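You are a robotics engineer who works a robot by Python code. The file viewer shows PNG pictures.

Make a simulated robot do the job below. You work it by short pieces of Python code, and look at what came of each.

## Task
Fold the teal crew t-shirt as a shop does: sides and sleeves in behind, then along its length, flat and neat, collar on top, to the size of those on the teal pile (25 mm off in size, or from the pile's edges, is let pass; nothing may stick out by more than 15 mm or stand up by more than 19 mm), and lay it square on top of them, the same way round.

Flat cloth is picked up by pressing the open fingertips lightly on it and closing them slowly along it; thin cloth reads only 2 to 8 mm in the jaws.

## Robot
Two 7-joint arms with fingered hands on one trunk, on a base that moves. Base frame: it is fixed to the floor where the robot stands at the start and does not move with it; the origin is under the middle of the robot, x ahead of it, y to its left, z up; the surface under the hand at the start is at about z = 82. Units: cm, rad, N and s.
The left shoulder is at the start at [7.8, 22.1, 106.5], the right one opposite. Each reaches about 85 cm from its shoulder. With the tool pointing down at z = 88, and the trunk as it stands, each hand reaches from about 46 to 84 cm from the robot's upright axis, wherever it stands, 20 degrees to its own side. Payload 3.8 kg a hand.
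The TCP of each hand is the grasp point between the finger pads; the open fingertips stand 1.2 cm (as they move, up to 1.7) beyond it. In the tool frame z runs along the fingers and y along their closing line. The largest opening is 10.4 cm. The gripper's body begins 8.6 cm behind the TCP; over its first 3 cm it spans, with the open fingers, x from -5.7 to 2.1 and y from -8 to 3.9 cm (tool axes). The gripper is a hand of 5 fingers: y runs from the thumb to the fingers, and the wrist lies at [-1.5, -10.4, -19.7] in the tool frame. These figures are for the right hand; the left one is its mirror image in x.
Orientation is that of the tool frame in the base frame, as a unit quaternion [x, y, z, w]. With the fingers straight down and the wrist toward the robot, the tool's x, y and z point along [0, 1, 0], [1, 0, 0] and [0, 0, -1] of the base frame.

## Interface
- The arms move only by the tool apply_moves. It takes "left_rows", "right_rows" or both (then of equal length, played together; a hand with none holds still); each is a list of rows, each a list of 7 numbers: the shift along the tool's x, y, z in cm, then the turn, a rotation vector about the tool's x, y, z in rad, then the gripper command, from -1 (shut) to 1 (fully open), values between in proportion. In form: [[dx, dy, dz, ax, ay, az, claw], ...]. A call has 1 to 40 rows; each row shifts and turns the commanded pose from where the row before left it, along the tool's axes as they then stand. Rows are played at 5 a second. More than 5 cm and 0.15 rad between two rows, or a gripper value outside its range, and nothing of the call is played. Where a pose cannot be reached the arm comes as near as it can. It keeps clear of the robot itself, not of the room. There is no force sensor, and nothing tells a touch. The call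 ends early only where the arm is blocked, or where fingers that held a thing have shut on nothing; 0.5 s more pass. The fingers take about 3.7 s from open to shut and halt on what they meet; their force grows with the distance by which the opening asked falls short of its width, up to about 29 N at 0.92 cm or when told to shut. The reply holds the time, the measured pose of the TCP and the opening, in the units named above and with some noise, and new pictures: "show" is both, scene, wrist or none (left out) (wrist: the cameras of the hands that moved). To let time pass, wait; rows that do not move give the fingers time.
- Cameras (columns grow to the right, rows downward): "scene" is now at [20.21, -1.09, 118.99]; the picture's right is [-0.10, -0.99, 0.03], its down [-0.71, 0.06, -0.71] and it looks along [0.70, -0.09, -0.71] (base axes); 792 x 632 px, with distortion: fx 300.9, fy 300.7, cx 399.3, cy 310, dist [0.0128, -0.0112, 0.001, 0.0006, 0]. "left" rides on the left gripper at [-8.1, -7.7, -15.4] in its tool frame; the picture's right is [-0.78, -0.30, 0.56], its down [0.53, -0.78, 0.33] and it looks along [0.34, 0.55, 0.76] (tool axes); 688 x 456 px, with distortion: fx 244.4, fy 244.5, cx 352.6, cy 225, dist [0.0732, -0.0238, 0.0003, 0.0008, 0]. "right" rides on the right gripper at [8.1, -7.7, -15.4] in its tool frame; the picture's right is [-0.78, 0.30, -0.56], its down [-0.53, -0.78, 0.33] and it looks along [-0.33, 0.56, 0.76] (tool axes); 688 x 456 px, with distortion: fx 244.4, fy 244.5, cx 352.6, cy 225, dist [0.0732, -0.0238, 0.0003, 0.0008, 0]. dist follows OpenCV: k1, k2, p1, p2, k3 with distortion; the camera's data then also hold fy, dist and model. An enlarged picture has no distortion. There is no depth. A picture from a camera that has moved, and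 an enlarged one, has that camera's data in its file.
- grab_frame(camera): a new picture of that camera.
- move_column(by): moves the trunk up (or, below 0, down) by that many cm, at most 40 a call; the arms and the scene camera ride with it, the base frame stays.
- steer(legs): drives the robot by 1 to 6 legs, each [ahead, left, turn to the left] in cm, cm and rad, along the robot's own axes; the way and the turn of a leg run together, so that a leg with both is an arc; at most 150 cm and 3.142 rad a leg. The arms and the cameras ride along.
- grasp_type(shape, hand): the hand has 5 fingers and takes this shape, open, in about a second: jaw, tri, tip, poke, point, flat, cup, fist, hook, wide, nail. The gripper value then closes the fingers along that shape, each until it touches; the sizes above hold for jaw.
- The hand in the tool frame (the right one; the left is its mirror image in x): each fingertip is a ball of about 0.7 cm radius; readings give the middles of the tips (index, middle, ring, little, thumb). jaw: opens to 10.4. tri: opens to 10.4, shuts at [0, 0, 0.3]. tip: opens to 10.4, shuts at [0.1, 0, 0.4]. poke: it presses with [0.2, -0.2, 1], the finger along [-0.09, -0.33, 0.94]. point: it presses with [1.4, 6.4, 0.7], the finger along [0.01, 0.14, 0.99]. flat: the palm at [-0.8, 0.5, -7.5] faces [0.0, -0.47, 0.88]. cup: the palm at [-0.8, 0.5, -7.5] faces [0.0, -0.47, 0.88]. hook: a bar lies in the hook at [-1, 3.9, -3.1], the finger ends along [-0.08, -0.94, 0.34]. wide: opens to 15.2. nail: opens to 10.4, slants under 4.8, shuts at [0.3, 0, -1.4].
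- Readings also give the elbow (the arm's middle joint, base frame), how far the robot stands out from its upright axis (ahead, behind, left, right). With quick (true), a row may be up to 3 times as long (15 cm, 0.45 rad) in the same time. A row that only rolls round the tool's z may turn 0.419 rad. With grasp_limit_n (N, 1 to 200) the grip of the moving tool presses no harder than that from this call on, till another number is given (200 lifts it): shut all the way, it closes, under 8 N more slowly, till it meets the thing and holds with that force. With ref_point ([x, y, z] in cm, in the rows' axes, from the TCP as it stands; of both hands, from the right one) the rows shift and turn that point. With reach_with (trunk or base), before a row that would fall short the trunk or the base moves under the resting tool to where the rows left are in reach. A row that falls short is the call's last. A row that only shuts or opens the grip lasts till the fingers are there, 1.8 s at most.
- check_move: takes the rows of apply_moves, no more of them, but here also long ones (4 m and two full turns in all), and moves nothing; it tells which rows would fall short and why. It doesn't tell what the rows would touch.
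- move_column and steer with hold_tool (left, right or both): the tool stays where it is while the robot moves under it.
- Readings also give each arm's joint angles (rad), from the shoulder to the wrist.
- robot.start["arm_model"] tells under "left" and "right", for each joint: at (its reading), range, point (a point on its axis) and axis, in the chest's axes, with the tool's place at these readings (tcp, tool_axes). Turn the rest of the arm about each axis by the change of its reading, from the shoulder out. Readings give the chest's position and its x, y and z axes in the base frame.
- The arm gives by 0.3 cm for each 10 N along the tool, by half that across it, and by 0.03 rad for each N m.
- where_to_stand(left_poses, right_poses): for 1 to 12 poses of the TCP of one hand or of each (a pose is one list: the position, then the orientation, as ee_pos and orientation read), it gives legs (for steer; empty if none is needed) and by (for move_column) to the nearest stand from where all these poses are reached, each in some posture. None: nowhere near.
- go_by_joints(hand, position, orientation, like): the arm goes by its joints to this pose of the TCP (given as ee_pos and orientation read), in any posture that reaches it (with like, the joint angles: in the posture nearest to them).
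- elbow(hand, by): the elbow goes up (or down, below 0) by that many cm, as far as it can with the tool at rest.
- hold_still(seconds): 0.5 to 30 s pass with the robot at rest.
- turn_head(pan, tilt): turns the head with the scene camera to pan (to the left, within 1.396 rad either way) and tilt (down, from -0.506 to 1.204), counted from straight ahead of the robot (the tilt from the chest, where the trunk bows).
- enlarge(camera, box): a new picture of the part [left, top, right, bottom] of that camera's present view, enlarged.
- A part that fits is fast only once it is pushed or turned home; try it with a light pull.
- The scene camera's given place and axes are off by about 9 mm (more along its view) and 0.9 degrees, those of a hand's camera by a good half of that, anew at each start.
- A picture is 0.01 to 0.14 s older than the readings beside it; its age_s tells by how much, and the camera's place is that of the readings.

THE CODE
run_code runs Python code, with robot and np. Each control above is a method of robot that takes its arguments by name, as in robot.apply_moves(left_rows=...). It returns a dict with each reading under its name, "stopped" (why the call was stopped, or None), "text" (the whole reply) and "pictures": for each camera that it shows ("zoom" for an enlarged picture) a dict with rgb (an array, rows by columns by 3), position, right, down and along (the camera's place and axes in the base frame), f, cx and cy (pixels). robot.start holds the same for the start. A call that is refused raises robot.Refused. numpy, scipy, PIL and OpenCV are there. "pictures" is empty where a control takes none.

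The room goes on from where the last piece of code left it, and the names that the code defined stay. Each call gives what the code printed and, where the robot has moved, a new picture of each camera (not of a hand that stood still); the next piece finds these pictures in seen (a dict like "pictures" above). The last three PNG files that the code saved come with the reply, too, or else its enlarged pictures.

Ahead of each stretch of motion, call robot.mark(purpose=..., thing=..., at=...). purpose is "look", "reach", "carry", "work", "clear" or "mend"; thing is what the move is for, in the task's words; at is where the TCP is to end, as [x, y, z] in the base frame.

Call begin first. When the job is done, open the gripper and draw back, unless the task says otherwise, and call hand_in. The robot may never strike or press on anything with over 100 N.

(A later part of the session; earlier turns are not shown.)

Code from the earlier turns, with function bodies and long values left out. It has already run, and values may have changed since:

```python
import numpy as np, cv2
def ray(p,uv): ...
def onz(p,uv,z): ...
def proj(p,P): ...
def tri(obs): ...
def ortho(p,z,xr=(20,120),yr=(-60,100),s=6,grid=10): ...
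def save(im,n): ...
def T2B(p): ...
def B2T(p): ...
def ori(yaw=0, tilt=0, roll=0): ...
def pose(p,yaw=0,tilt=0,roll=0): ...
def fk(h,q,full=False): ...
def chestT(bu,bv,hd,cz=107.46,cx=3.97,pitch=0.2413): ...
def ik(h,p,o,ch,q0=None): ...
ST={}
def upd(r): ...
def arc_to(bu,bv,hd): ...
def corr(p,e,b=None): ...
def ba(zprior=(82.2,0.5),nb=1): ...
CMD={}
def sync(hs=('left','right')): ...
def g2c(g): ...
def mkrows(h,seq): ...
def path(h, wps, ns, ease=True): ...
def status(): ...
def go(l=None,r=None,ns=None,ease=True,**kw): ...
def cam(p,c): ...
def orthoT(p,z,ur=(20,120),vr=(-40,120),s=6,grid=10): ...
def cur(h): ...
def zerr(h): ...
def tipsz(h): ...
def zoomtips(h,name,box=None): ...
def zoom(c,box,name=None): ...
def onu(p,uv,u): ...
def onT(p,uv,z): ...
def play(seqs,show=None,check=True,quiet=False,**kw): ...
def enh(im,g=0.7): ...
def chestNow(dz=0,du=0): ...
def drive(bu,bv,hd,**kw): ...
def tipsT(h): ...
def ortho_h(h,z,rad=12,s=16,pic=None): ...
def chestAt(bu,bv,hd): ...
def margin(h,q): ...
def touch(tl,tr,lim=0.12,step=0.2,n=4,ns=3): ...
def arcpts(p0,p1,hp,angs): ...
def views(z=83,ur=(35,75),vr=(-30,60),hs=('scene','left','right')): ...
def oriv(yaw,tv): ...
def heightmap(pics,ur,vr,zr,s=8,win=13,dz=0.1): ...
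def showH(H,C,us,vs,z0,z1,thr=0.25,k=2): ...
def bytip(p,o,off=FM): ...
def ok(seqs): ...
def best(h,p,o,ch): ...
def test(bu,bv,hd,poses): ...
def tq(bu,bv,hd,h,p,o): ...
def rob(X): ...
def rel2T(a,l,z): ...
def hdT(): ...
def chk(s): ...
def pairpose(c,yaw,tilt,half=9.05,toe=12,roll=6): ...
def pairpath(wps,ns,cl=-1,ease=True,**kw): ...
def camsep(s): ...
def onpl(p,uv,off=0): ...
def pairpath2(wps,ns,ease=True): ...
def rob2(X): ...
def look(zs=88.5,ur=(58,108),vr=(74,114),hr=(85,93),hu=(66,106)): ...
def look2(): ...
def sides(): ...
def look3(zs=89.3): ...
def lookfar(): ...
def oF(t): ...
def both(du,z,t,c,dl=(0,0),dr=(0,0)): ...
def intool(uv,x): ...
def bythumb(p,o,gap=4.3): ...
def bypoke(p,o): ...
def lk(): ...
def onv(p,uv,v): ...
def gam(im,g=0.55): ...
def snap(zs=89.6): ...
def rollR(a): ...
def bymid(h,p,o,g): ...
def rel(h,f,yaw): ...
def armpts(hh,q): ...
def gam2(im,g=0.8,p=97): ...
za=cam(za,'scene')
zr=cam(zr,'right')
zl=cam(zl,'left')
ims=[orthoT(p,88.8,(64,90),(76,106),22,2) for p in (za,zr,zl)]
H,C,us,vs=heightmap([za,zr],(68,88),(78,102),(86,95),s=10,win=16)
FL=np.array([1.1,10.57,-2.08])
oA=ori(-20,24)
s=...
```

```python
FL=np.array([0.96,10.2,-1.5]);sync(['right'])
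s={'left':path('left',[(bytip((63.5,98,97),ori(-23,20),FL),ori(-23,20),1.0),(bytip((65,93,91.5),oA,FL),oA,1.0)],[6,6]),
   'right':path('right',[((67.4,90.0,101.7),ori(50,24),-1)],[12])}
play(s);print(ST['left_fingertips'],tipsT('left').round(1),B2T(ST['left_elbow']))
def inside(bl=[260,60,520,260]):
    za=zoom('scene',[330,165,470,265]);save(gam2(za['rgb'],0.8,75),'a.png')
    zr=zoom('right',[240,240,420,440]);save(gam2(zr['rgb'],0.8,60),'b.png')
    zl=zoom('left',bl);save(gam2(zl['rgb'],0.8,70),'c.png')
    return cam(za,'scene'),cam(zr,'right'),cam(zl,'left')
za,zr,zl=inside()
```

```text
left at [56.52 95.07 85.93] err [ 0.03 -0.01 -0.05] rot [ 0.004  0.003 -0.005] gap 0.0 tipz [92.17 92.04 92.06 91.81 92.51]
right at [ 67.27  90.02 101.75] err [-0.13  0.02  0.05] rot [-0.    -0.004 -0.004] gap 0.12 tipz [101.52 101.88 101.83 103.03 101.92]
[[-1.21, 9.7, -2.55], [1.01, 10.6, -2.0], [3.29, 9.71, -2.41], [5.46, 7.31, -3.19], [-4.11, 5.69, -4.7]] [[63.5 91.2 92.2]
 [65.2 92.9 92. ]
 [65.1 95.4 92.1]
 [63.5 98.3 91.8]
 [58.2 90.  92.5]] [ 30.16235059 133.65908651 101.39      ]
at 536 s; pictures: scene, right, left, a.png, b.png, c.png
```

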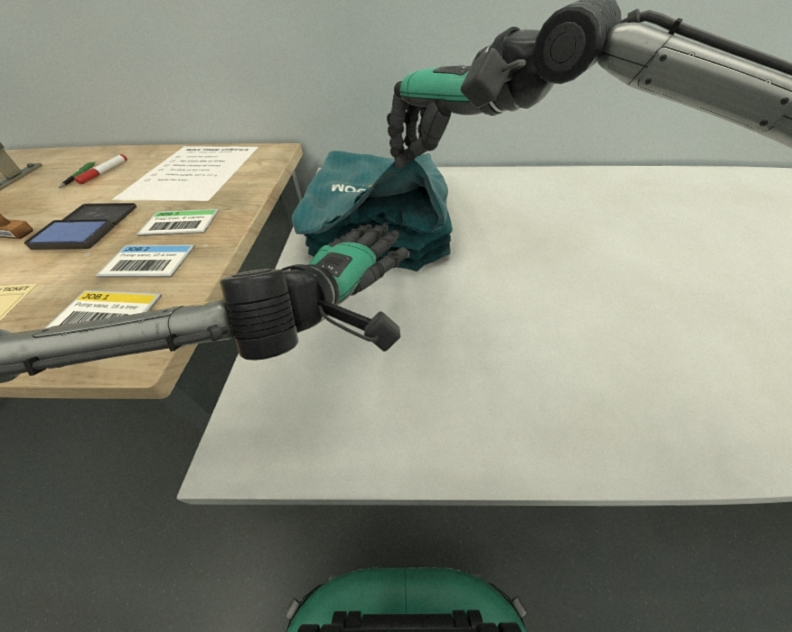

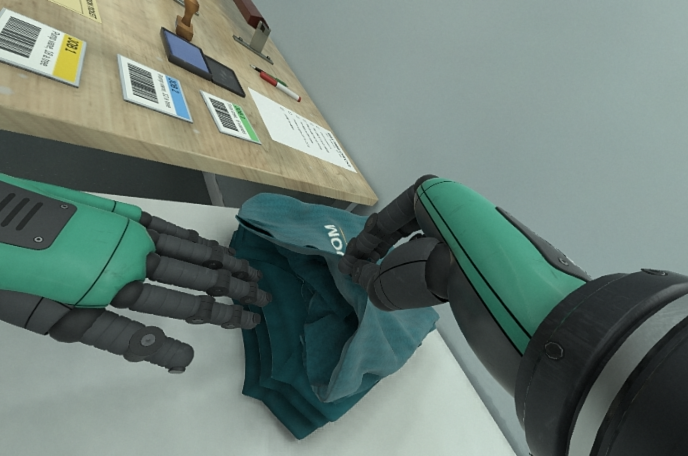

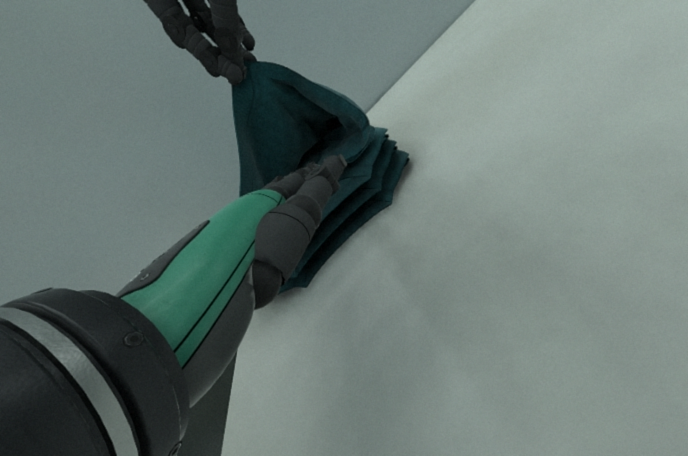

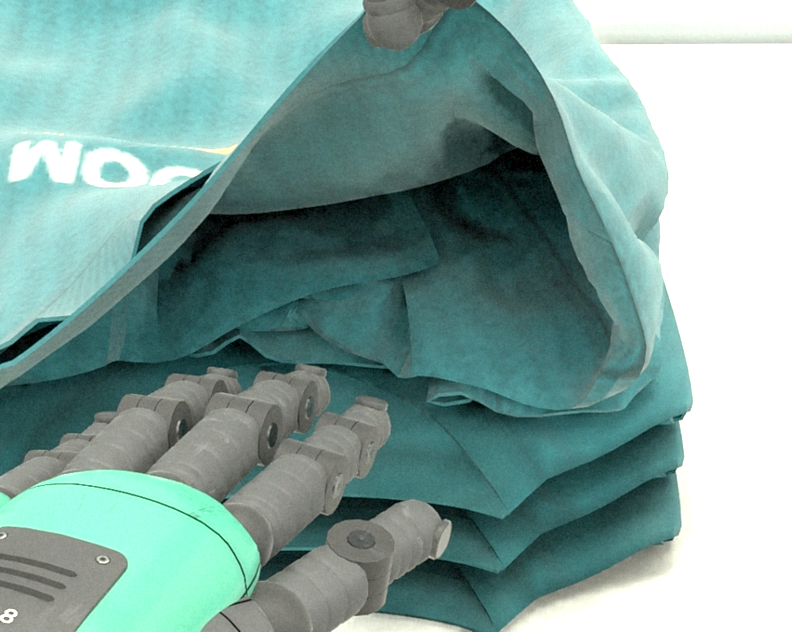

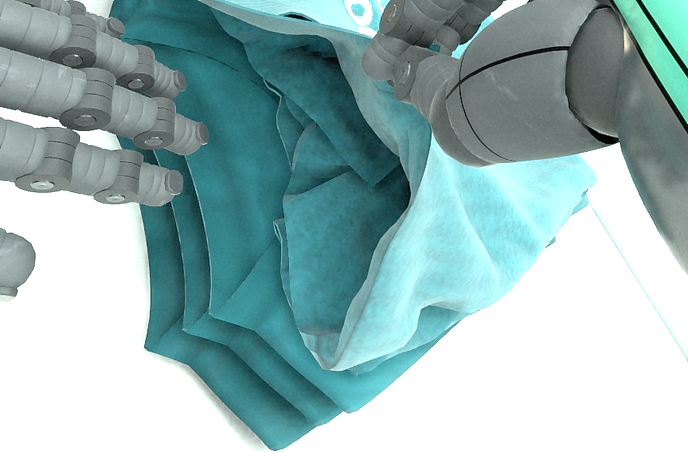

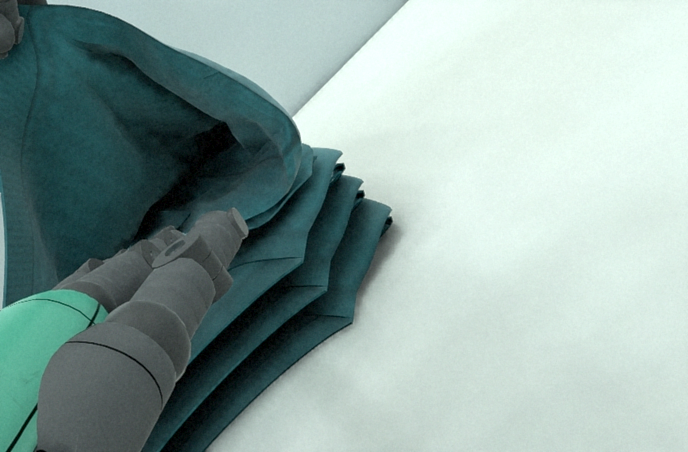

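```python
for n,obs in [('cuffL',[(za,(438,264)),(zr,(374,186))]),('shoulder R',[(za,(402,377)),(zr,(283,200))]),('seam far',[(za,(403,282)),(zr,(349,166))]),('hem flap end',[(za,(428,398)),(zr,(274,224))]),('kink',[(za,(303,312)),(zr,(315,123))]),('hem L',[(za,(241,332)),(zr,(281,93))]),('cuff far',[(za,(413,195)),(zr,(399,162))]),('pile tipR',[(za,(504,517)),(zr,(211,314))]),('mid tip',[(za,(312,385)),(zr,(190,133))])]:
    X,e=tri(obs);print(n,B2T(X).round(2),e)
ims=[orthoT(p,89.2,(64,90),(76,106),22,2) for p in (za,zr)]
save(np.hstack([gam2(i,0.8,55) for i in ims]),'v.png')
for t,r_ in [(14,0),(10,0),(12,4),(12,-4)]:
    o=ori(-18,t,r_);T=B2T(o.apply(np.array(ST['left_fingertips'])));print(t,r_,(T-T[1]).round(1).tolist())
```

```text
cuffL [76.97 88.92 89.06] [np.float64(0.0), np.float64(0.0)]
shoulder R [71.84 90.17 87.92] [np.float64(0.05), np.float64(0.05)]
seam far [75.54 90.23 89.3 ] [np.float64(0.12), np.float64(0.12)]
hem flap end [71.05 89.32 87.63] [np.float64(0.07), np.float64(0.07)]
kink [75.88 93.58 87.99] [np.float64(0.06), np.float64(0.06)]
hem L [74.02 95.59 88.4 ] [np.float64(0.09), np.float64(0.09)]
cuff far [77.82 89.54 90.93] [np.float64(0.26), np.float64(0.26)]
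pile tipR [67.89 87.01 85.3 ] [np.float64(0.02), np.float64(0.02)]
mid tip [65.57 92.95 91.79] [np.float64(0.13), np.float64(0.13)]
14 0 [[-1.6, -1.8, 0.3], [0.0, 0.0, 0.0], [-0.2, 2.5, 0.2], [-1.9, 5.3, 0.4], [-6.7, -3.2, 1.4]]
10 0 [[-1.6, -1.8, 0.4], [0.0, 0.0, 0.0], [-0.2, 2.5, 0.2], [-1.9, 5.3, 0.6], [-6.6, -3.2, 1.8]]
12 4 [[-1.6, -1.8, 0.2], [0.0, 0.0, 0.0], [-0.2, 2.4, 0.4], [-2.0, 5.2, 0.8], [-6.7, -3.4, 1.3]]
12 -4 [[-1.6, -1.8, 0.5], [0.0, 0.0, 0.0], [-0.2, 2.5, 0.1], [-1.8, 5.4, 0.2], [-6.7, -3.0, 2.0]]
at 536 s; pictures: v.png
```

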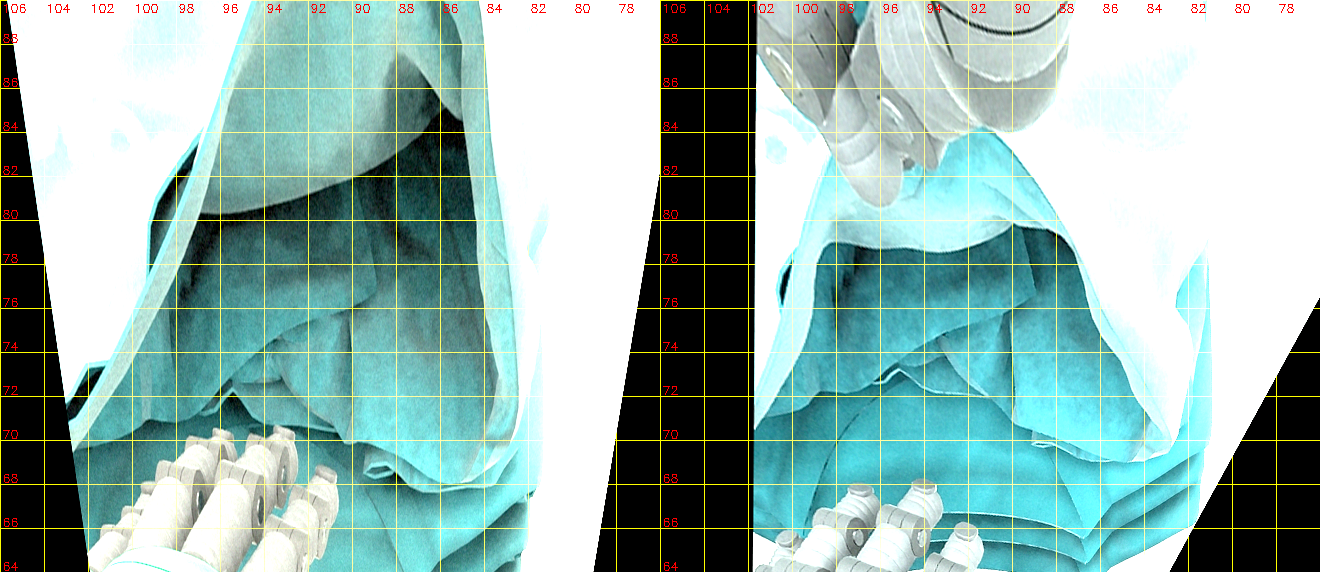

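```python
FL=np.array([1.01,10.6,-2.0]);oB=ori(-16,13,3)
robot.mark(purpose='work',thing='right flap of the teal t-shirt: draw it inward',at=T2B(bytip((74.3,91,89.1),oB,FL)).tolist())
s={'left':path('left',[(bytip((70,90,91.5),ori(-18,18,2),FL),ori(-18,18,2),1.0),(bytip((73.8,87.8,90.5),oB,FL),oB,1.0),(bytip((74.1,87.7,89.1),oB,FL),oB,1.0)],[4,4,4])}
print(chk(s));play(s);print(ST['left_fingertips'],tipsT('left').round(2))
za,zr,zl=inside([200,20,460,220])
```

```text
every row is in reach
left at [64.43 89.54 84.77] err [ 0.07 -0.01  0.05] rot [ 0.002 -0.005  0.   ] gap 0.0 tipz [89.41 89.16 89.52 89.84 90.42]
right at [ 67.28  90.02 101.71] err [-0.12  0.02  0.01] rot [-0.    -0.004 -0.004] gap 0.12 tipz [101.48 101.84 101.79 102.99 101.88]
[[-1.21, 9.7, -2.55], [0.98, 10.77, -1.92], [3.29, 9.71, -2.41], [5.46, 7.31, -3.19], [-4.11, 5.69, -4.7]] [[72.59 85.79 89.41]
 [74.31 87.61 89.16]
 [73.81 90.12 89.52]
 [71.96 92.87 89.84]
 [67.56 84.1  90.42]]
at 538 s; pictures: scene, left, a.png, b.png, c.png
```

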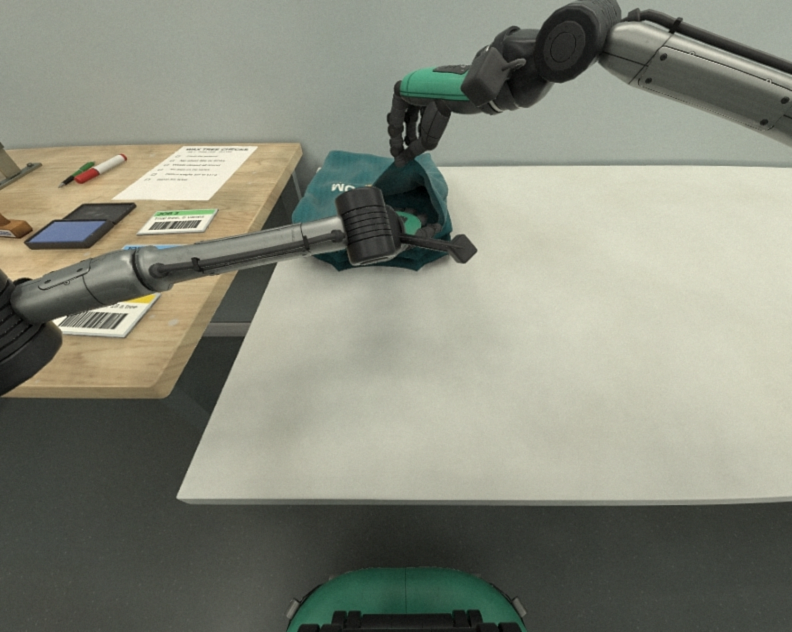

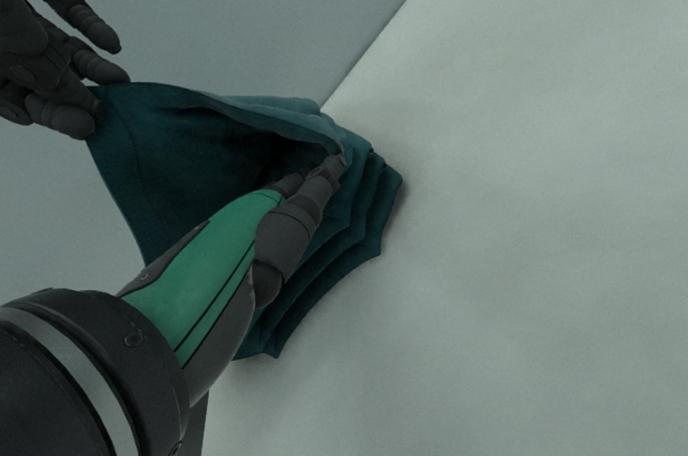

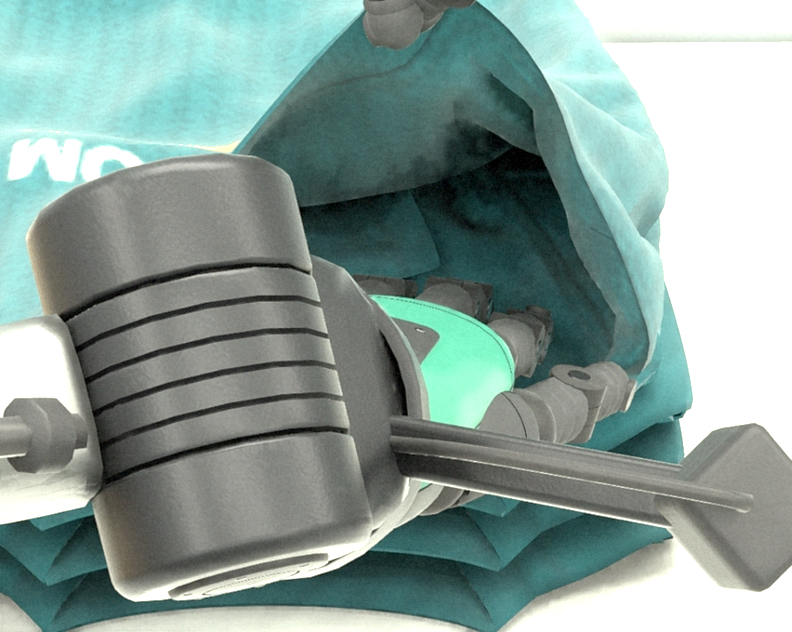

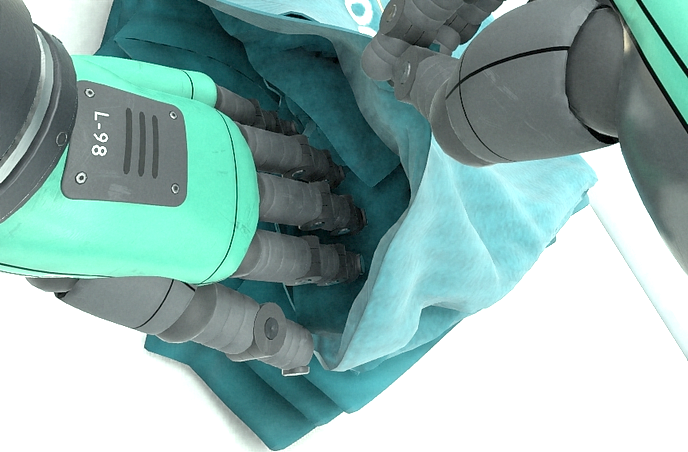

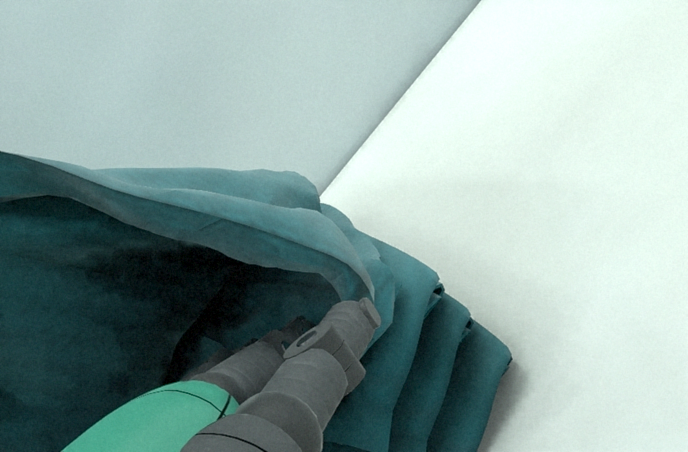

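```python
s={'left':path('left',[(bytip((74.1,87.7,88.7),oB,FL),oB,1.0)],[2])};play(s);print(tipsT('left').round(2))
s={'left':path('left',[(bytip((74.4,91.1,88.7),oB,FL),oB,1.0)],[10])};play(s);print(tipsT('left').round(2))
za,zr,zl=inside([200,20,460,220])
```

```text
left at [64.5  89.5  84.56] err [ 0.13 -0.05  0.24] rot [-0.002 -0.013  0.001] gap 0.0 tipz [89.07 89.12 89.37 89.81 90.26]
right at [ 67.27  90.02 101.7 ] err [-0.13  0.02  0.  ] rot [-0.    -0.004 -0.004] gap 0.12 tipz [101.47 101.83 101.78 102.98 101.87]
[[72.49 85.91 89.07]
 [74.3  87.76 89.12]
 [73.85 90.11 89.37]
 [71.99 92.78 89.81]
 [67.59 84.09 90.26]]
left at [64.65 92.82 84.53] err [-0.02 -0.13  0.21] rot [ 0.001 -0.012 -0.006] gap 9.59 tipz [89.19 88.99 89.34 89.79 90.21]
right at [ 67.27  90.   101.71] err [-0.13  0.    0.01] rot [-0.    -0.004 -0.004] gap 0.12 tipz [101.48 101.84 101.79 102.99 101.88]
[[72.69 89.23 89.19]
 [74.34 91.07 88.99]
 [74.   93.34 89.34]
 [72.16 96.03 89.79]
 [67.71 87.36 90.21]]
at 542 s; pictures: scene, left, a.png, b.png, c.png
```

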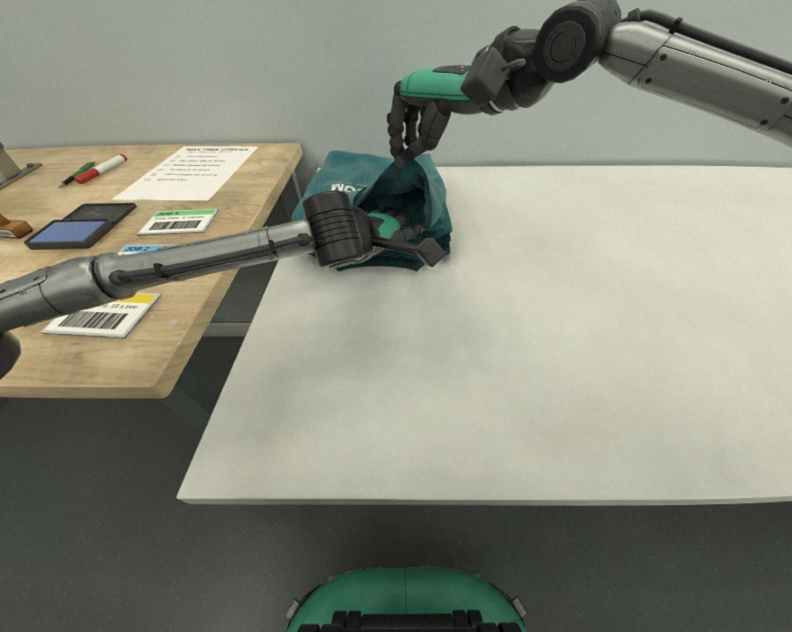

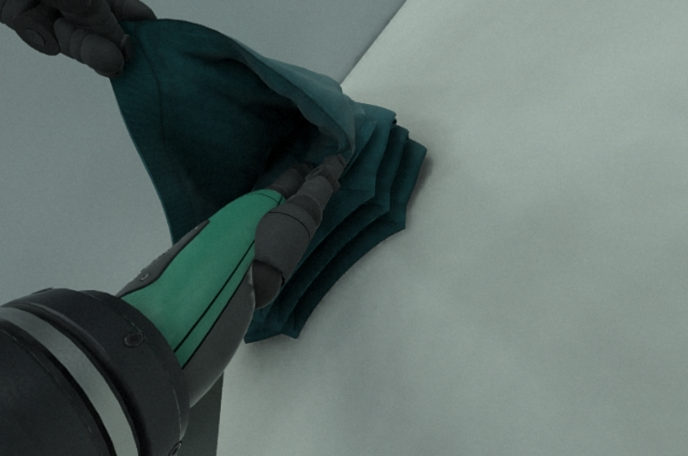

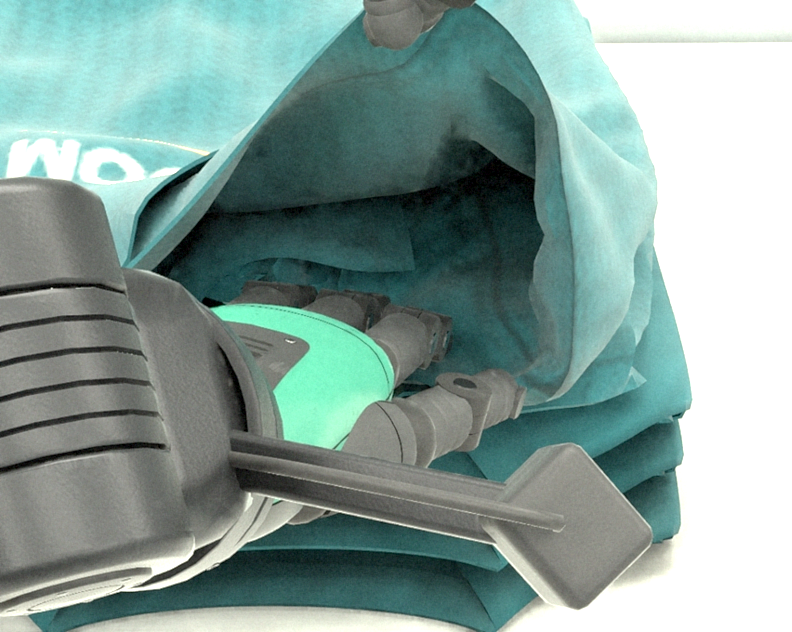

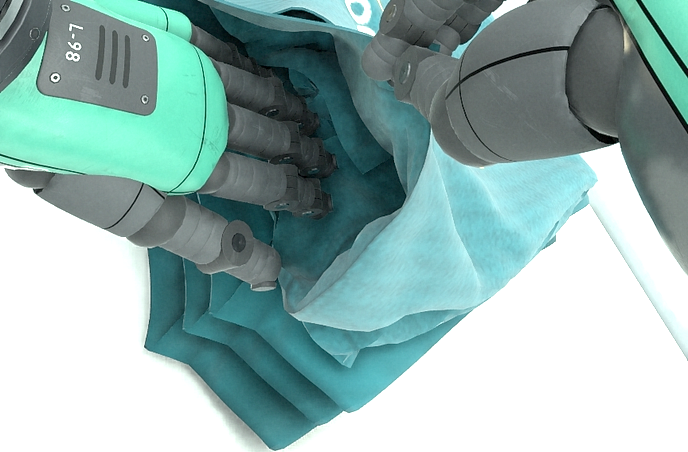

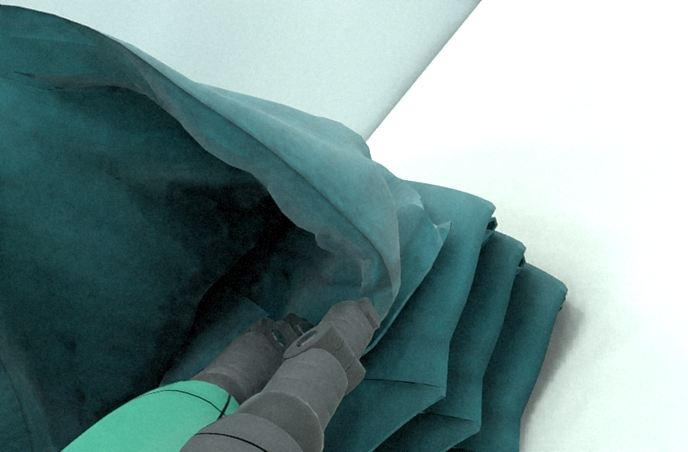

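```python
oC=ori(-16,17,1)
s={'left':path('left',[(bytip((74.0,91.2,91.6),oC,FL),oC,1.0)],[4])};play(s);print(tipsT('left').round(2))
za,zr,zl=inside([200,20,460,220])
z2=zoom('right',[285,255,365,345]);save(gam2(z2['rgb'],0.8,80),'c.png')
```

```text
left at [64.63 92.91 86.6 ] err [0.08 0.02 0.03] rot [0.    0.001 0.001] gap 9.59 tipz [91.74 91.48 91.79 92.01 92.69]
right at [ 67.3   90.02 101.7 ] err [-0.1   0.02  0.  ] rot [-0.    -0.004 -0.004] gap 0.12 tipz [101.47 101.83 101.78 102.98 101.87]
[[72.4  89.45 91.74]
 [74.11 91.27 91.48]
 [73.76 93.67 91.79]
 [71.91 96.38 92.01]
 [67.41 87.75 92.69]]
at 543 s; pictures: scene, left, a.png, b.png, c.png
```

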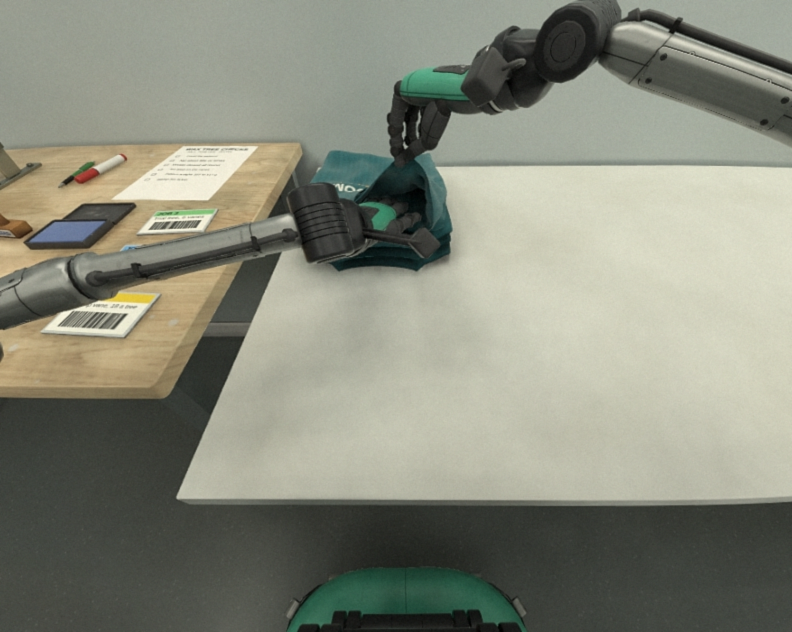

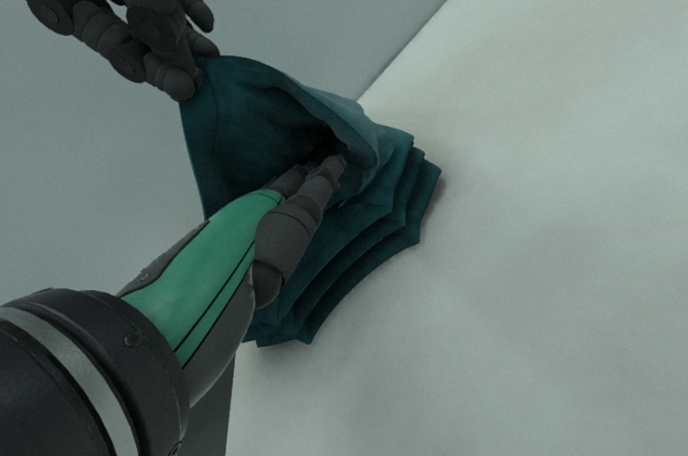

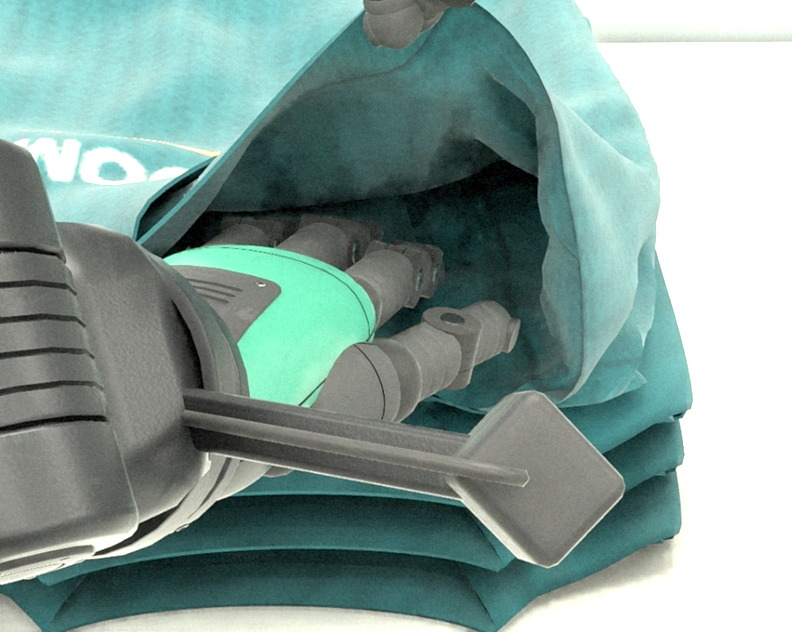

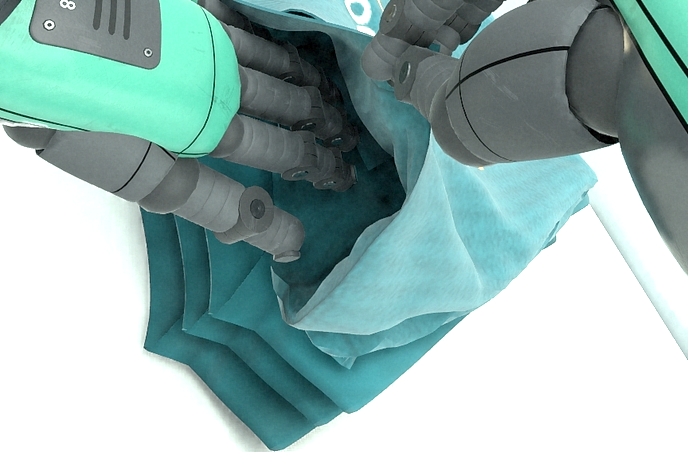

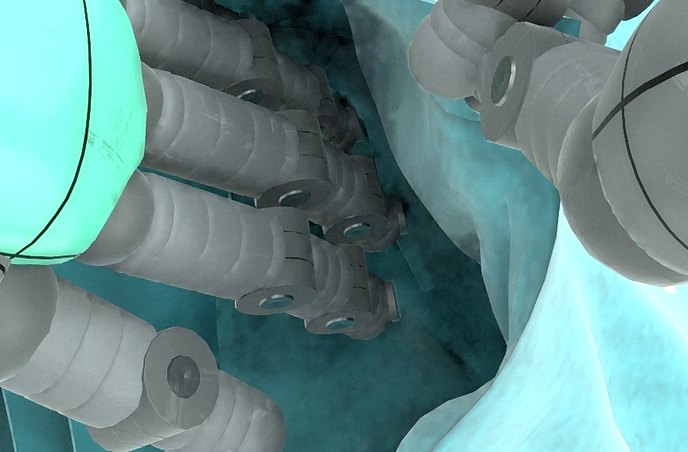

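```python
oD=ori(-12,14,5);oE=ori(-12,14,-5)
for o in (oD,oE):
    T=B2T(o.apply(np.array(ST['left_fingertips'])));print((T-T[1]).round(1).tolist())
s={'left':path('left',[(bytip((77.8,90.8,91.6),oD,FL),oD,1.0),(bytip((78.0,90.8,89.0),oD,FL),oD,1.0),(bytip((78.0,91.0,88.8),oE,FL),oE,1.0)],[4,4,6])}
print(chk(s));play(s);print(tipsT('left').round(2))
za,zr,zl=inside([200,20,460,220])
```

```text
[[-1.5, -2.0, 0.2], [0.0, 0.0, 0.0], [-0.5, 2.3, 0.5], [-2.6, 4.8, 1.0], [-6.3, -4.2, 1.1]]
[[-1.6, -1.9, 0.5], [0.0, 0.0, 0.0], [-0.4, 2.4, 0.1], [-2.4, 5.1, 0.3], [-6.4, -3.6, 2.0]]
every row is in reach
left at [68.25 91.86 84.76] err [ 0.11 -0.03  0.37] rot [ 0.003 -0.018 -0.006] gap 9.59 tipz [89.76 89.47 89.27 89.83 91.08]
right at [ 67.25  90.02 101.72] err [-0.15  0.02  0.02] rot [-0.    -0.004 -0.004] gap 0.12 tipz [101.49 101.85 101.8  103.   101.89]
[[76.37 89.17 89.76]
 [78.06 90.9  89.47]
 [77.72 93.29 89.27]
 [75.87 96.12 89.83]
 [71.56 87.33 91.08]]
at 547 s; pictures: scene, left, a.png, b.png, c.png
```

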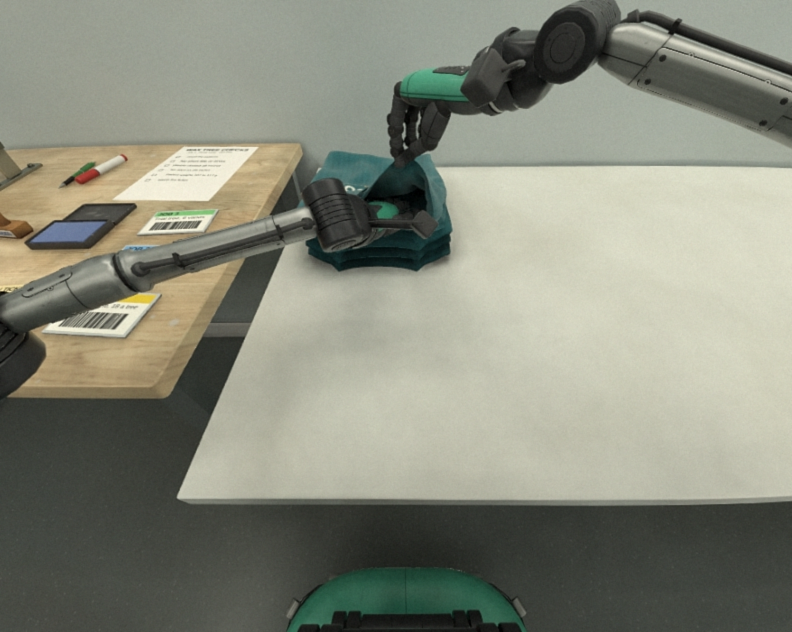

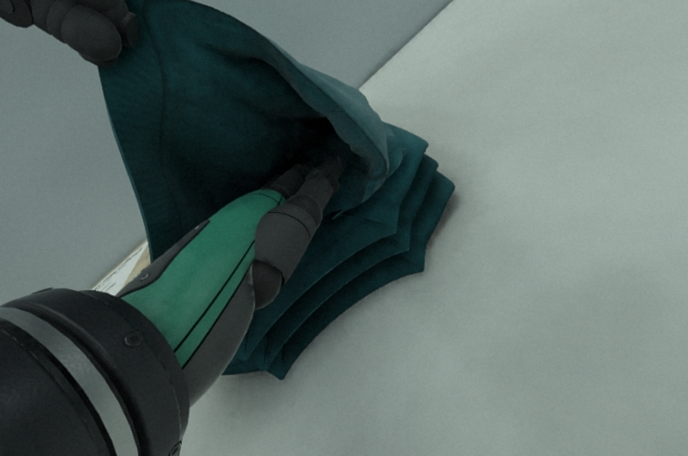

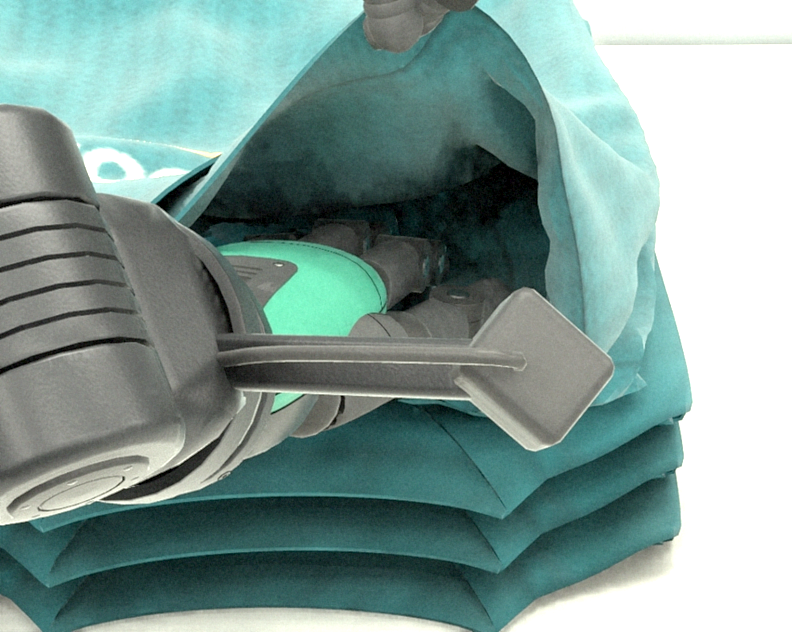

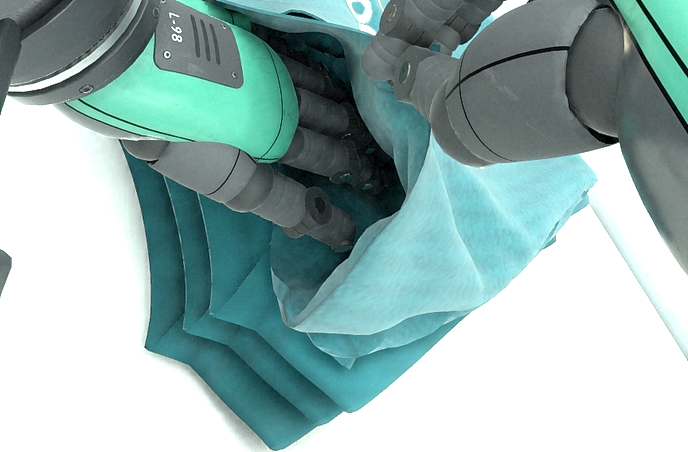

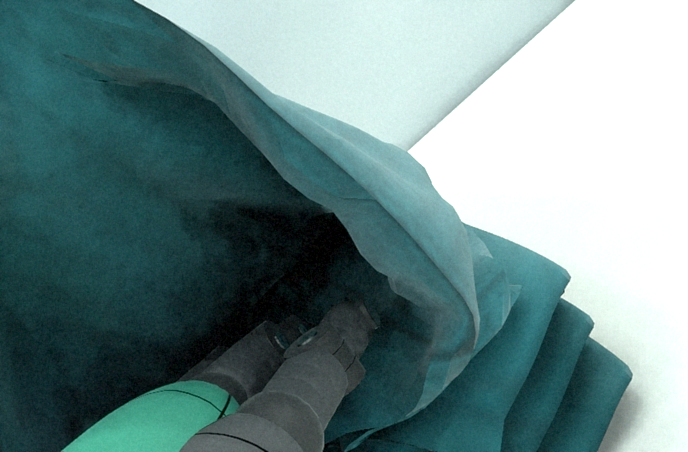

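```python
robot.mark(purpose='work',thing='left sleeve of the teal t-shirt: draw it inward',at=T2B(bytip((78.2,87.6,89.05),oE,FL)).tolist())
s={'left':path('left',[(bytip((78.0,91.0,89.05),oE,FL),oE,1.0),(bytip((78.1,89.3,89.05),oE,FL),oE,1.0)],[2,5])}
Z0=zoom('right',[180,170,420,430])['rgb']
play(s);print(tipsT('left').round(2))
za,zr,zl=inside([200,20,460,220])
Z1=zoom('right',[180,170,420,430])['rgb'];save(np.hstack([gam2(Z0,0.8,60),gam2(Z1,0.8,60)]),'c.png')
```

```text
left at [68.4  90.32 84.92] err [0.16 0.13 0.28] rot [-0.002 -0.015  0.007] gap 9.59 tipz [89.9  89.33 89.54 89.74 91.25]
right at [ 67.26  90.05 101.73] err [-0.14  0.05  0.03] rot [-0.    -0.004 -0.004] gap 0.12 tipz [101.5  101.86 101.81 103.01 101.9 ]
[[76.57 87.76 89.9 ]
 [78.14 89.72 89.33]
 [77.71 91.95 89.54]
 [75.85 94.55 89.74]
 [71.78 85.86 91.25]]
at 549 s; pictures: scene, left, a.png, b.png, c.png
```

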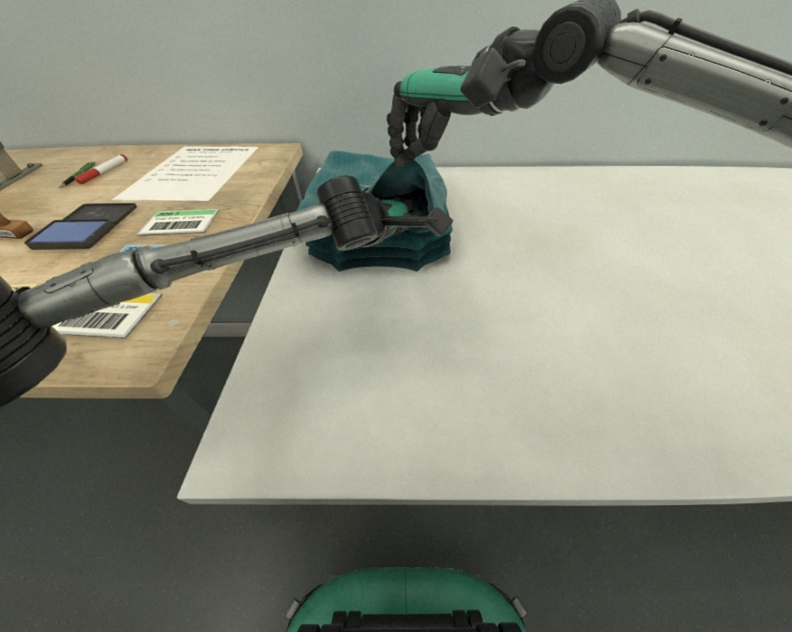

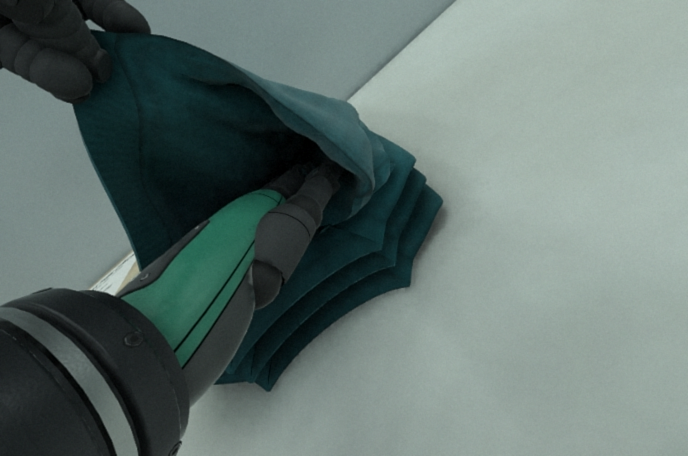

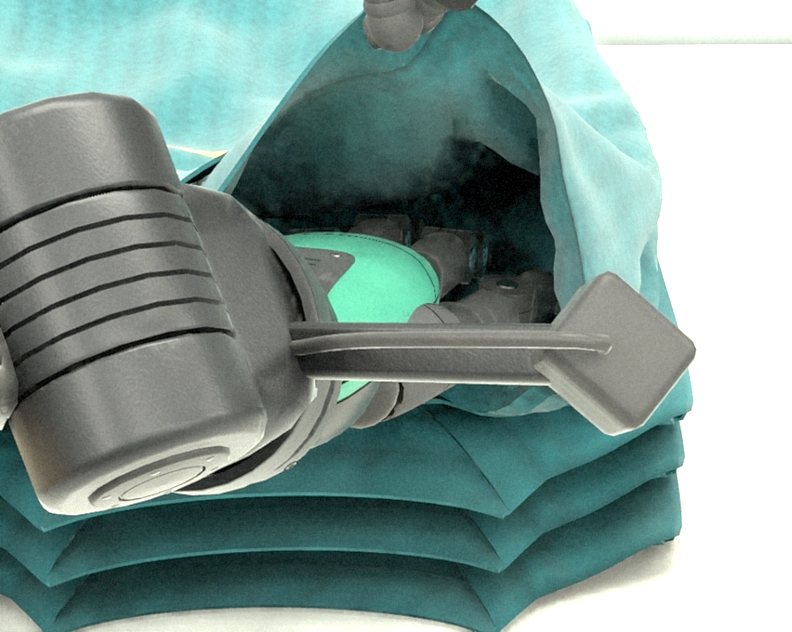

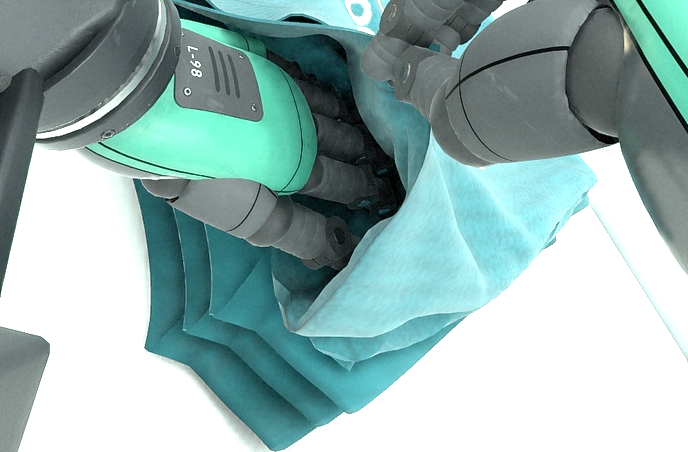

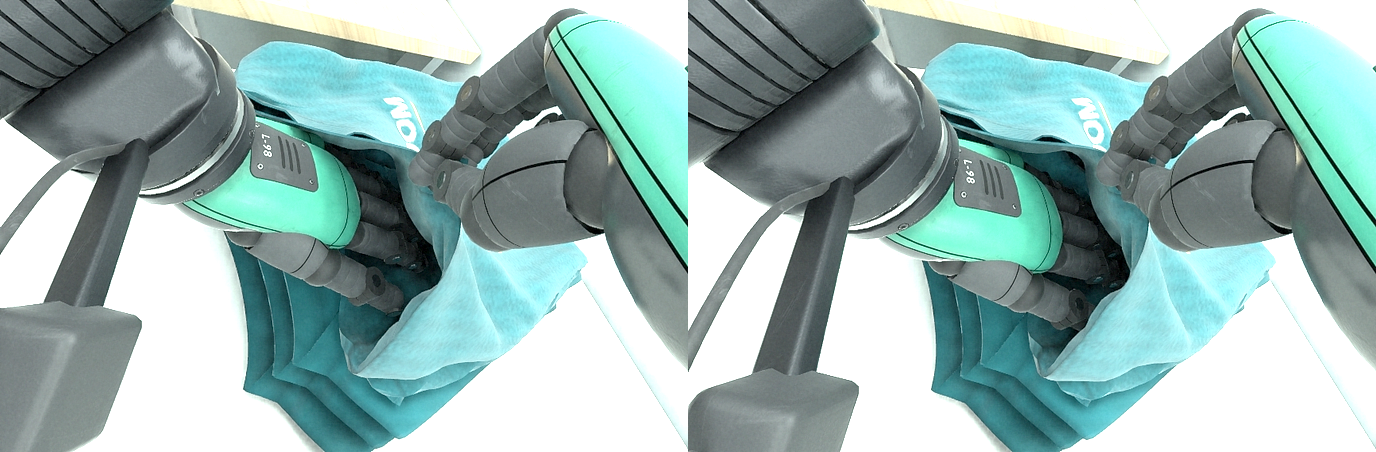

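```python
oG=ori(-20,14,-5)
s={'left':path('left',[(bytip((78.4,86.8,89.1),oG,FL),oG,1.0)],[8])}
play(s);print(tipsT('left').round(2))
za,zr,zl=inside([200,20,460,220])
Z2=zoom('right',[180,170,420,430])['rgb'];save(np.hstack([gam2(Z1,0.8,60),gam2(Z2,0.8,60)]),'c.png')
```

```text
left at [68.85 89.12 84.86] err [0.09 0.07 0.17] rot [-0.004 -0.013  0.009] gap 9.59 tipz [89.83 89.3  89.37 89.99 91.19]
right at [ 67.27  90.04 101.72] err [-0.13  0.04  0.02] rot [-0.    -0.004 -0.004] gap 0.12 tipz [101.49 101.85 101.8  103.   101.89]
[[76.6  85.47 89.83]
 [78.32 87.12 89.3 ]
 [78.4  89.45 89.37]
 [77.05 92.52 89.99]
 [71.6  84.24 91.19]]
at 551 s; pictures: scene, left, a.png, b.png, c.png
```

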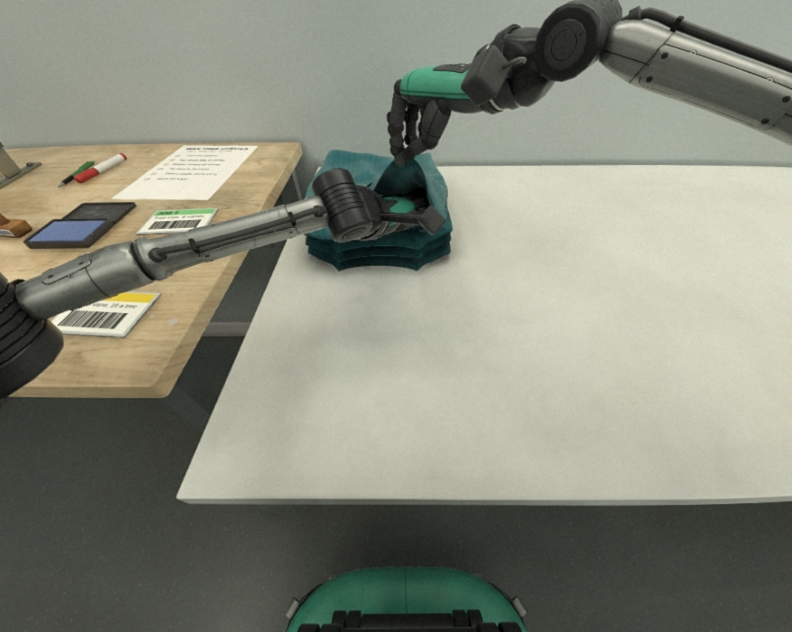

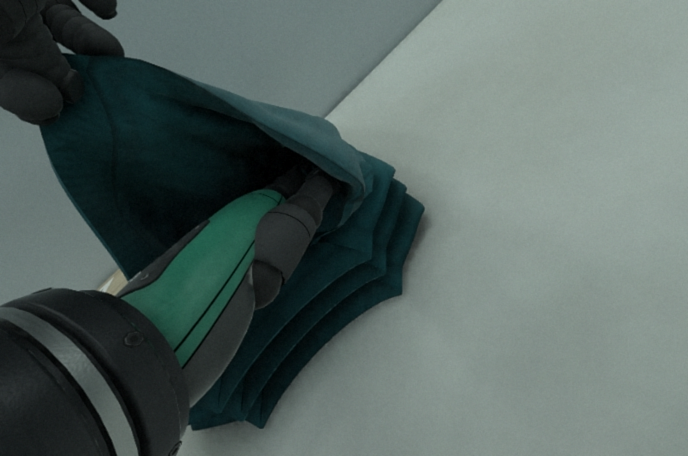

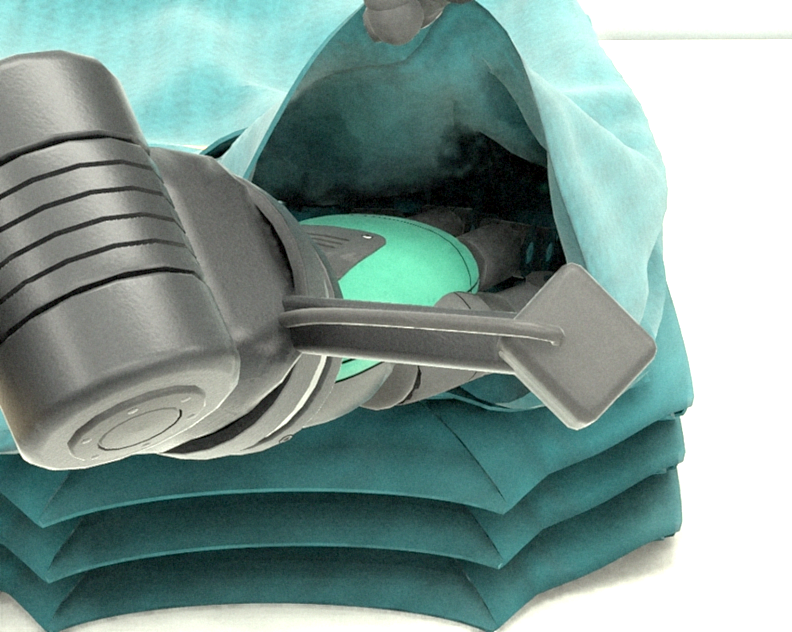

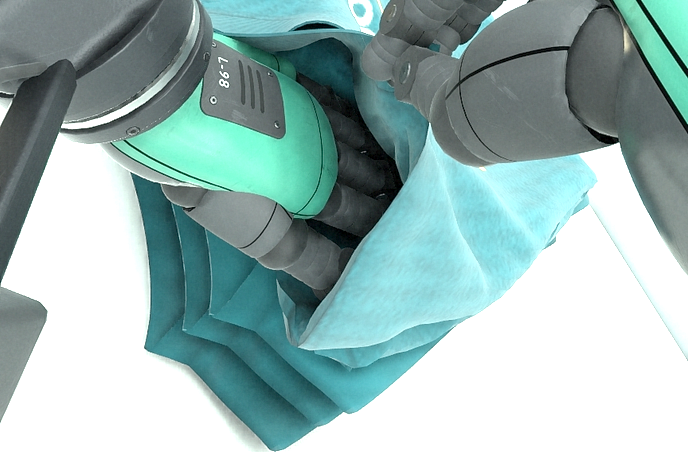

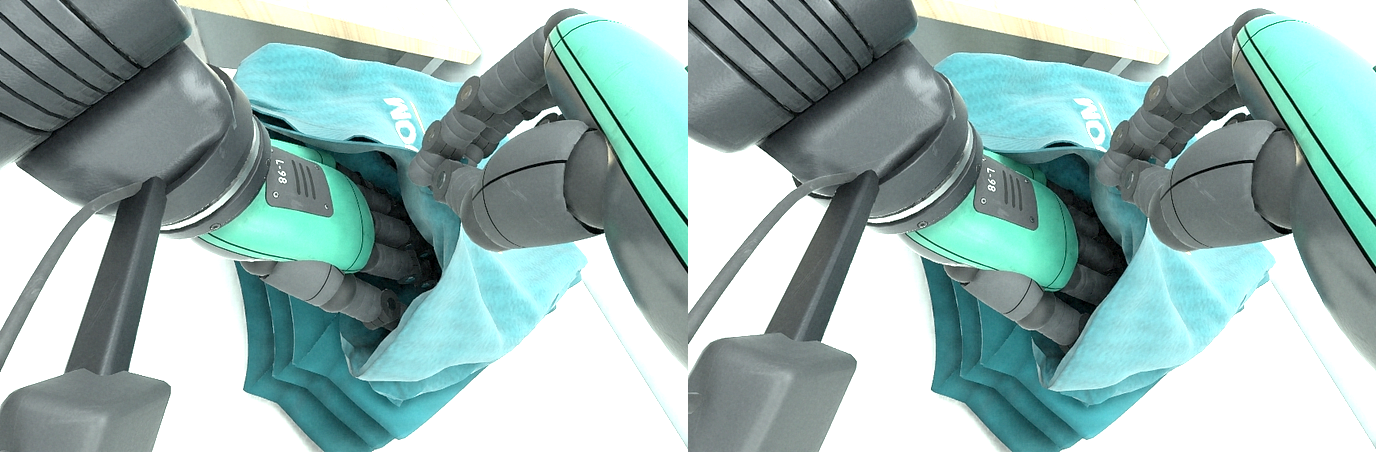

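```python
robot.mark(purpose='clear',thing='sleeves of the teal t-shirt',at=T2B(bytip((63.5,97,91.5),ori(-25,22),FL)).tolist())
s={'left':path('left',[(bytip((77.8,88.0,91.3),ori(-18,16,-2),FL),ori(-18,16,-2),1.0),(bytip((71,91,91.5),ori(-18,20),FL),ori(-18,20),1.0),(bytip((63.5,95,91.5),ori(-24,23),FL),ori(-24,23),1.0)],[3,4,5])}
print(chk(s));play(s)
za,zr,zl=inside([200,20,460,220])
ims=[orthoT(p,89.2,(64,90),(76,106),22,2) for p in (za,zr)]
save(np.hstack([gam2(i,0.8,55) for i in ims]),'c.png')
```

```text
every row is in reach
left at [54.97 97.74 85.52] err [0.08 0.01 0.  ] rot [ 0.004 -0.    -0.004] gap 9.59 tipz [91.57 91.4  91.6  92.02 92.05]
right at [ 67.31  90.   101.65] err [-0.09  0.   -0.05] rot [-0.002 -0.002 -0.002] gap 0.12 tipz [101.42 101.78 101.72 102.93 101.82]
at 554 s; pictures: scene, left, a.png, b.png, c.png
```

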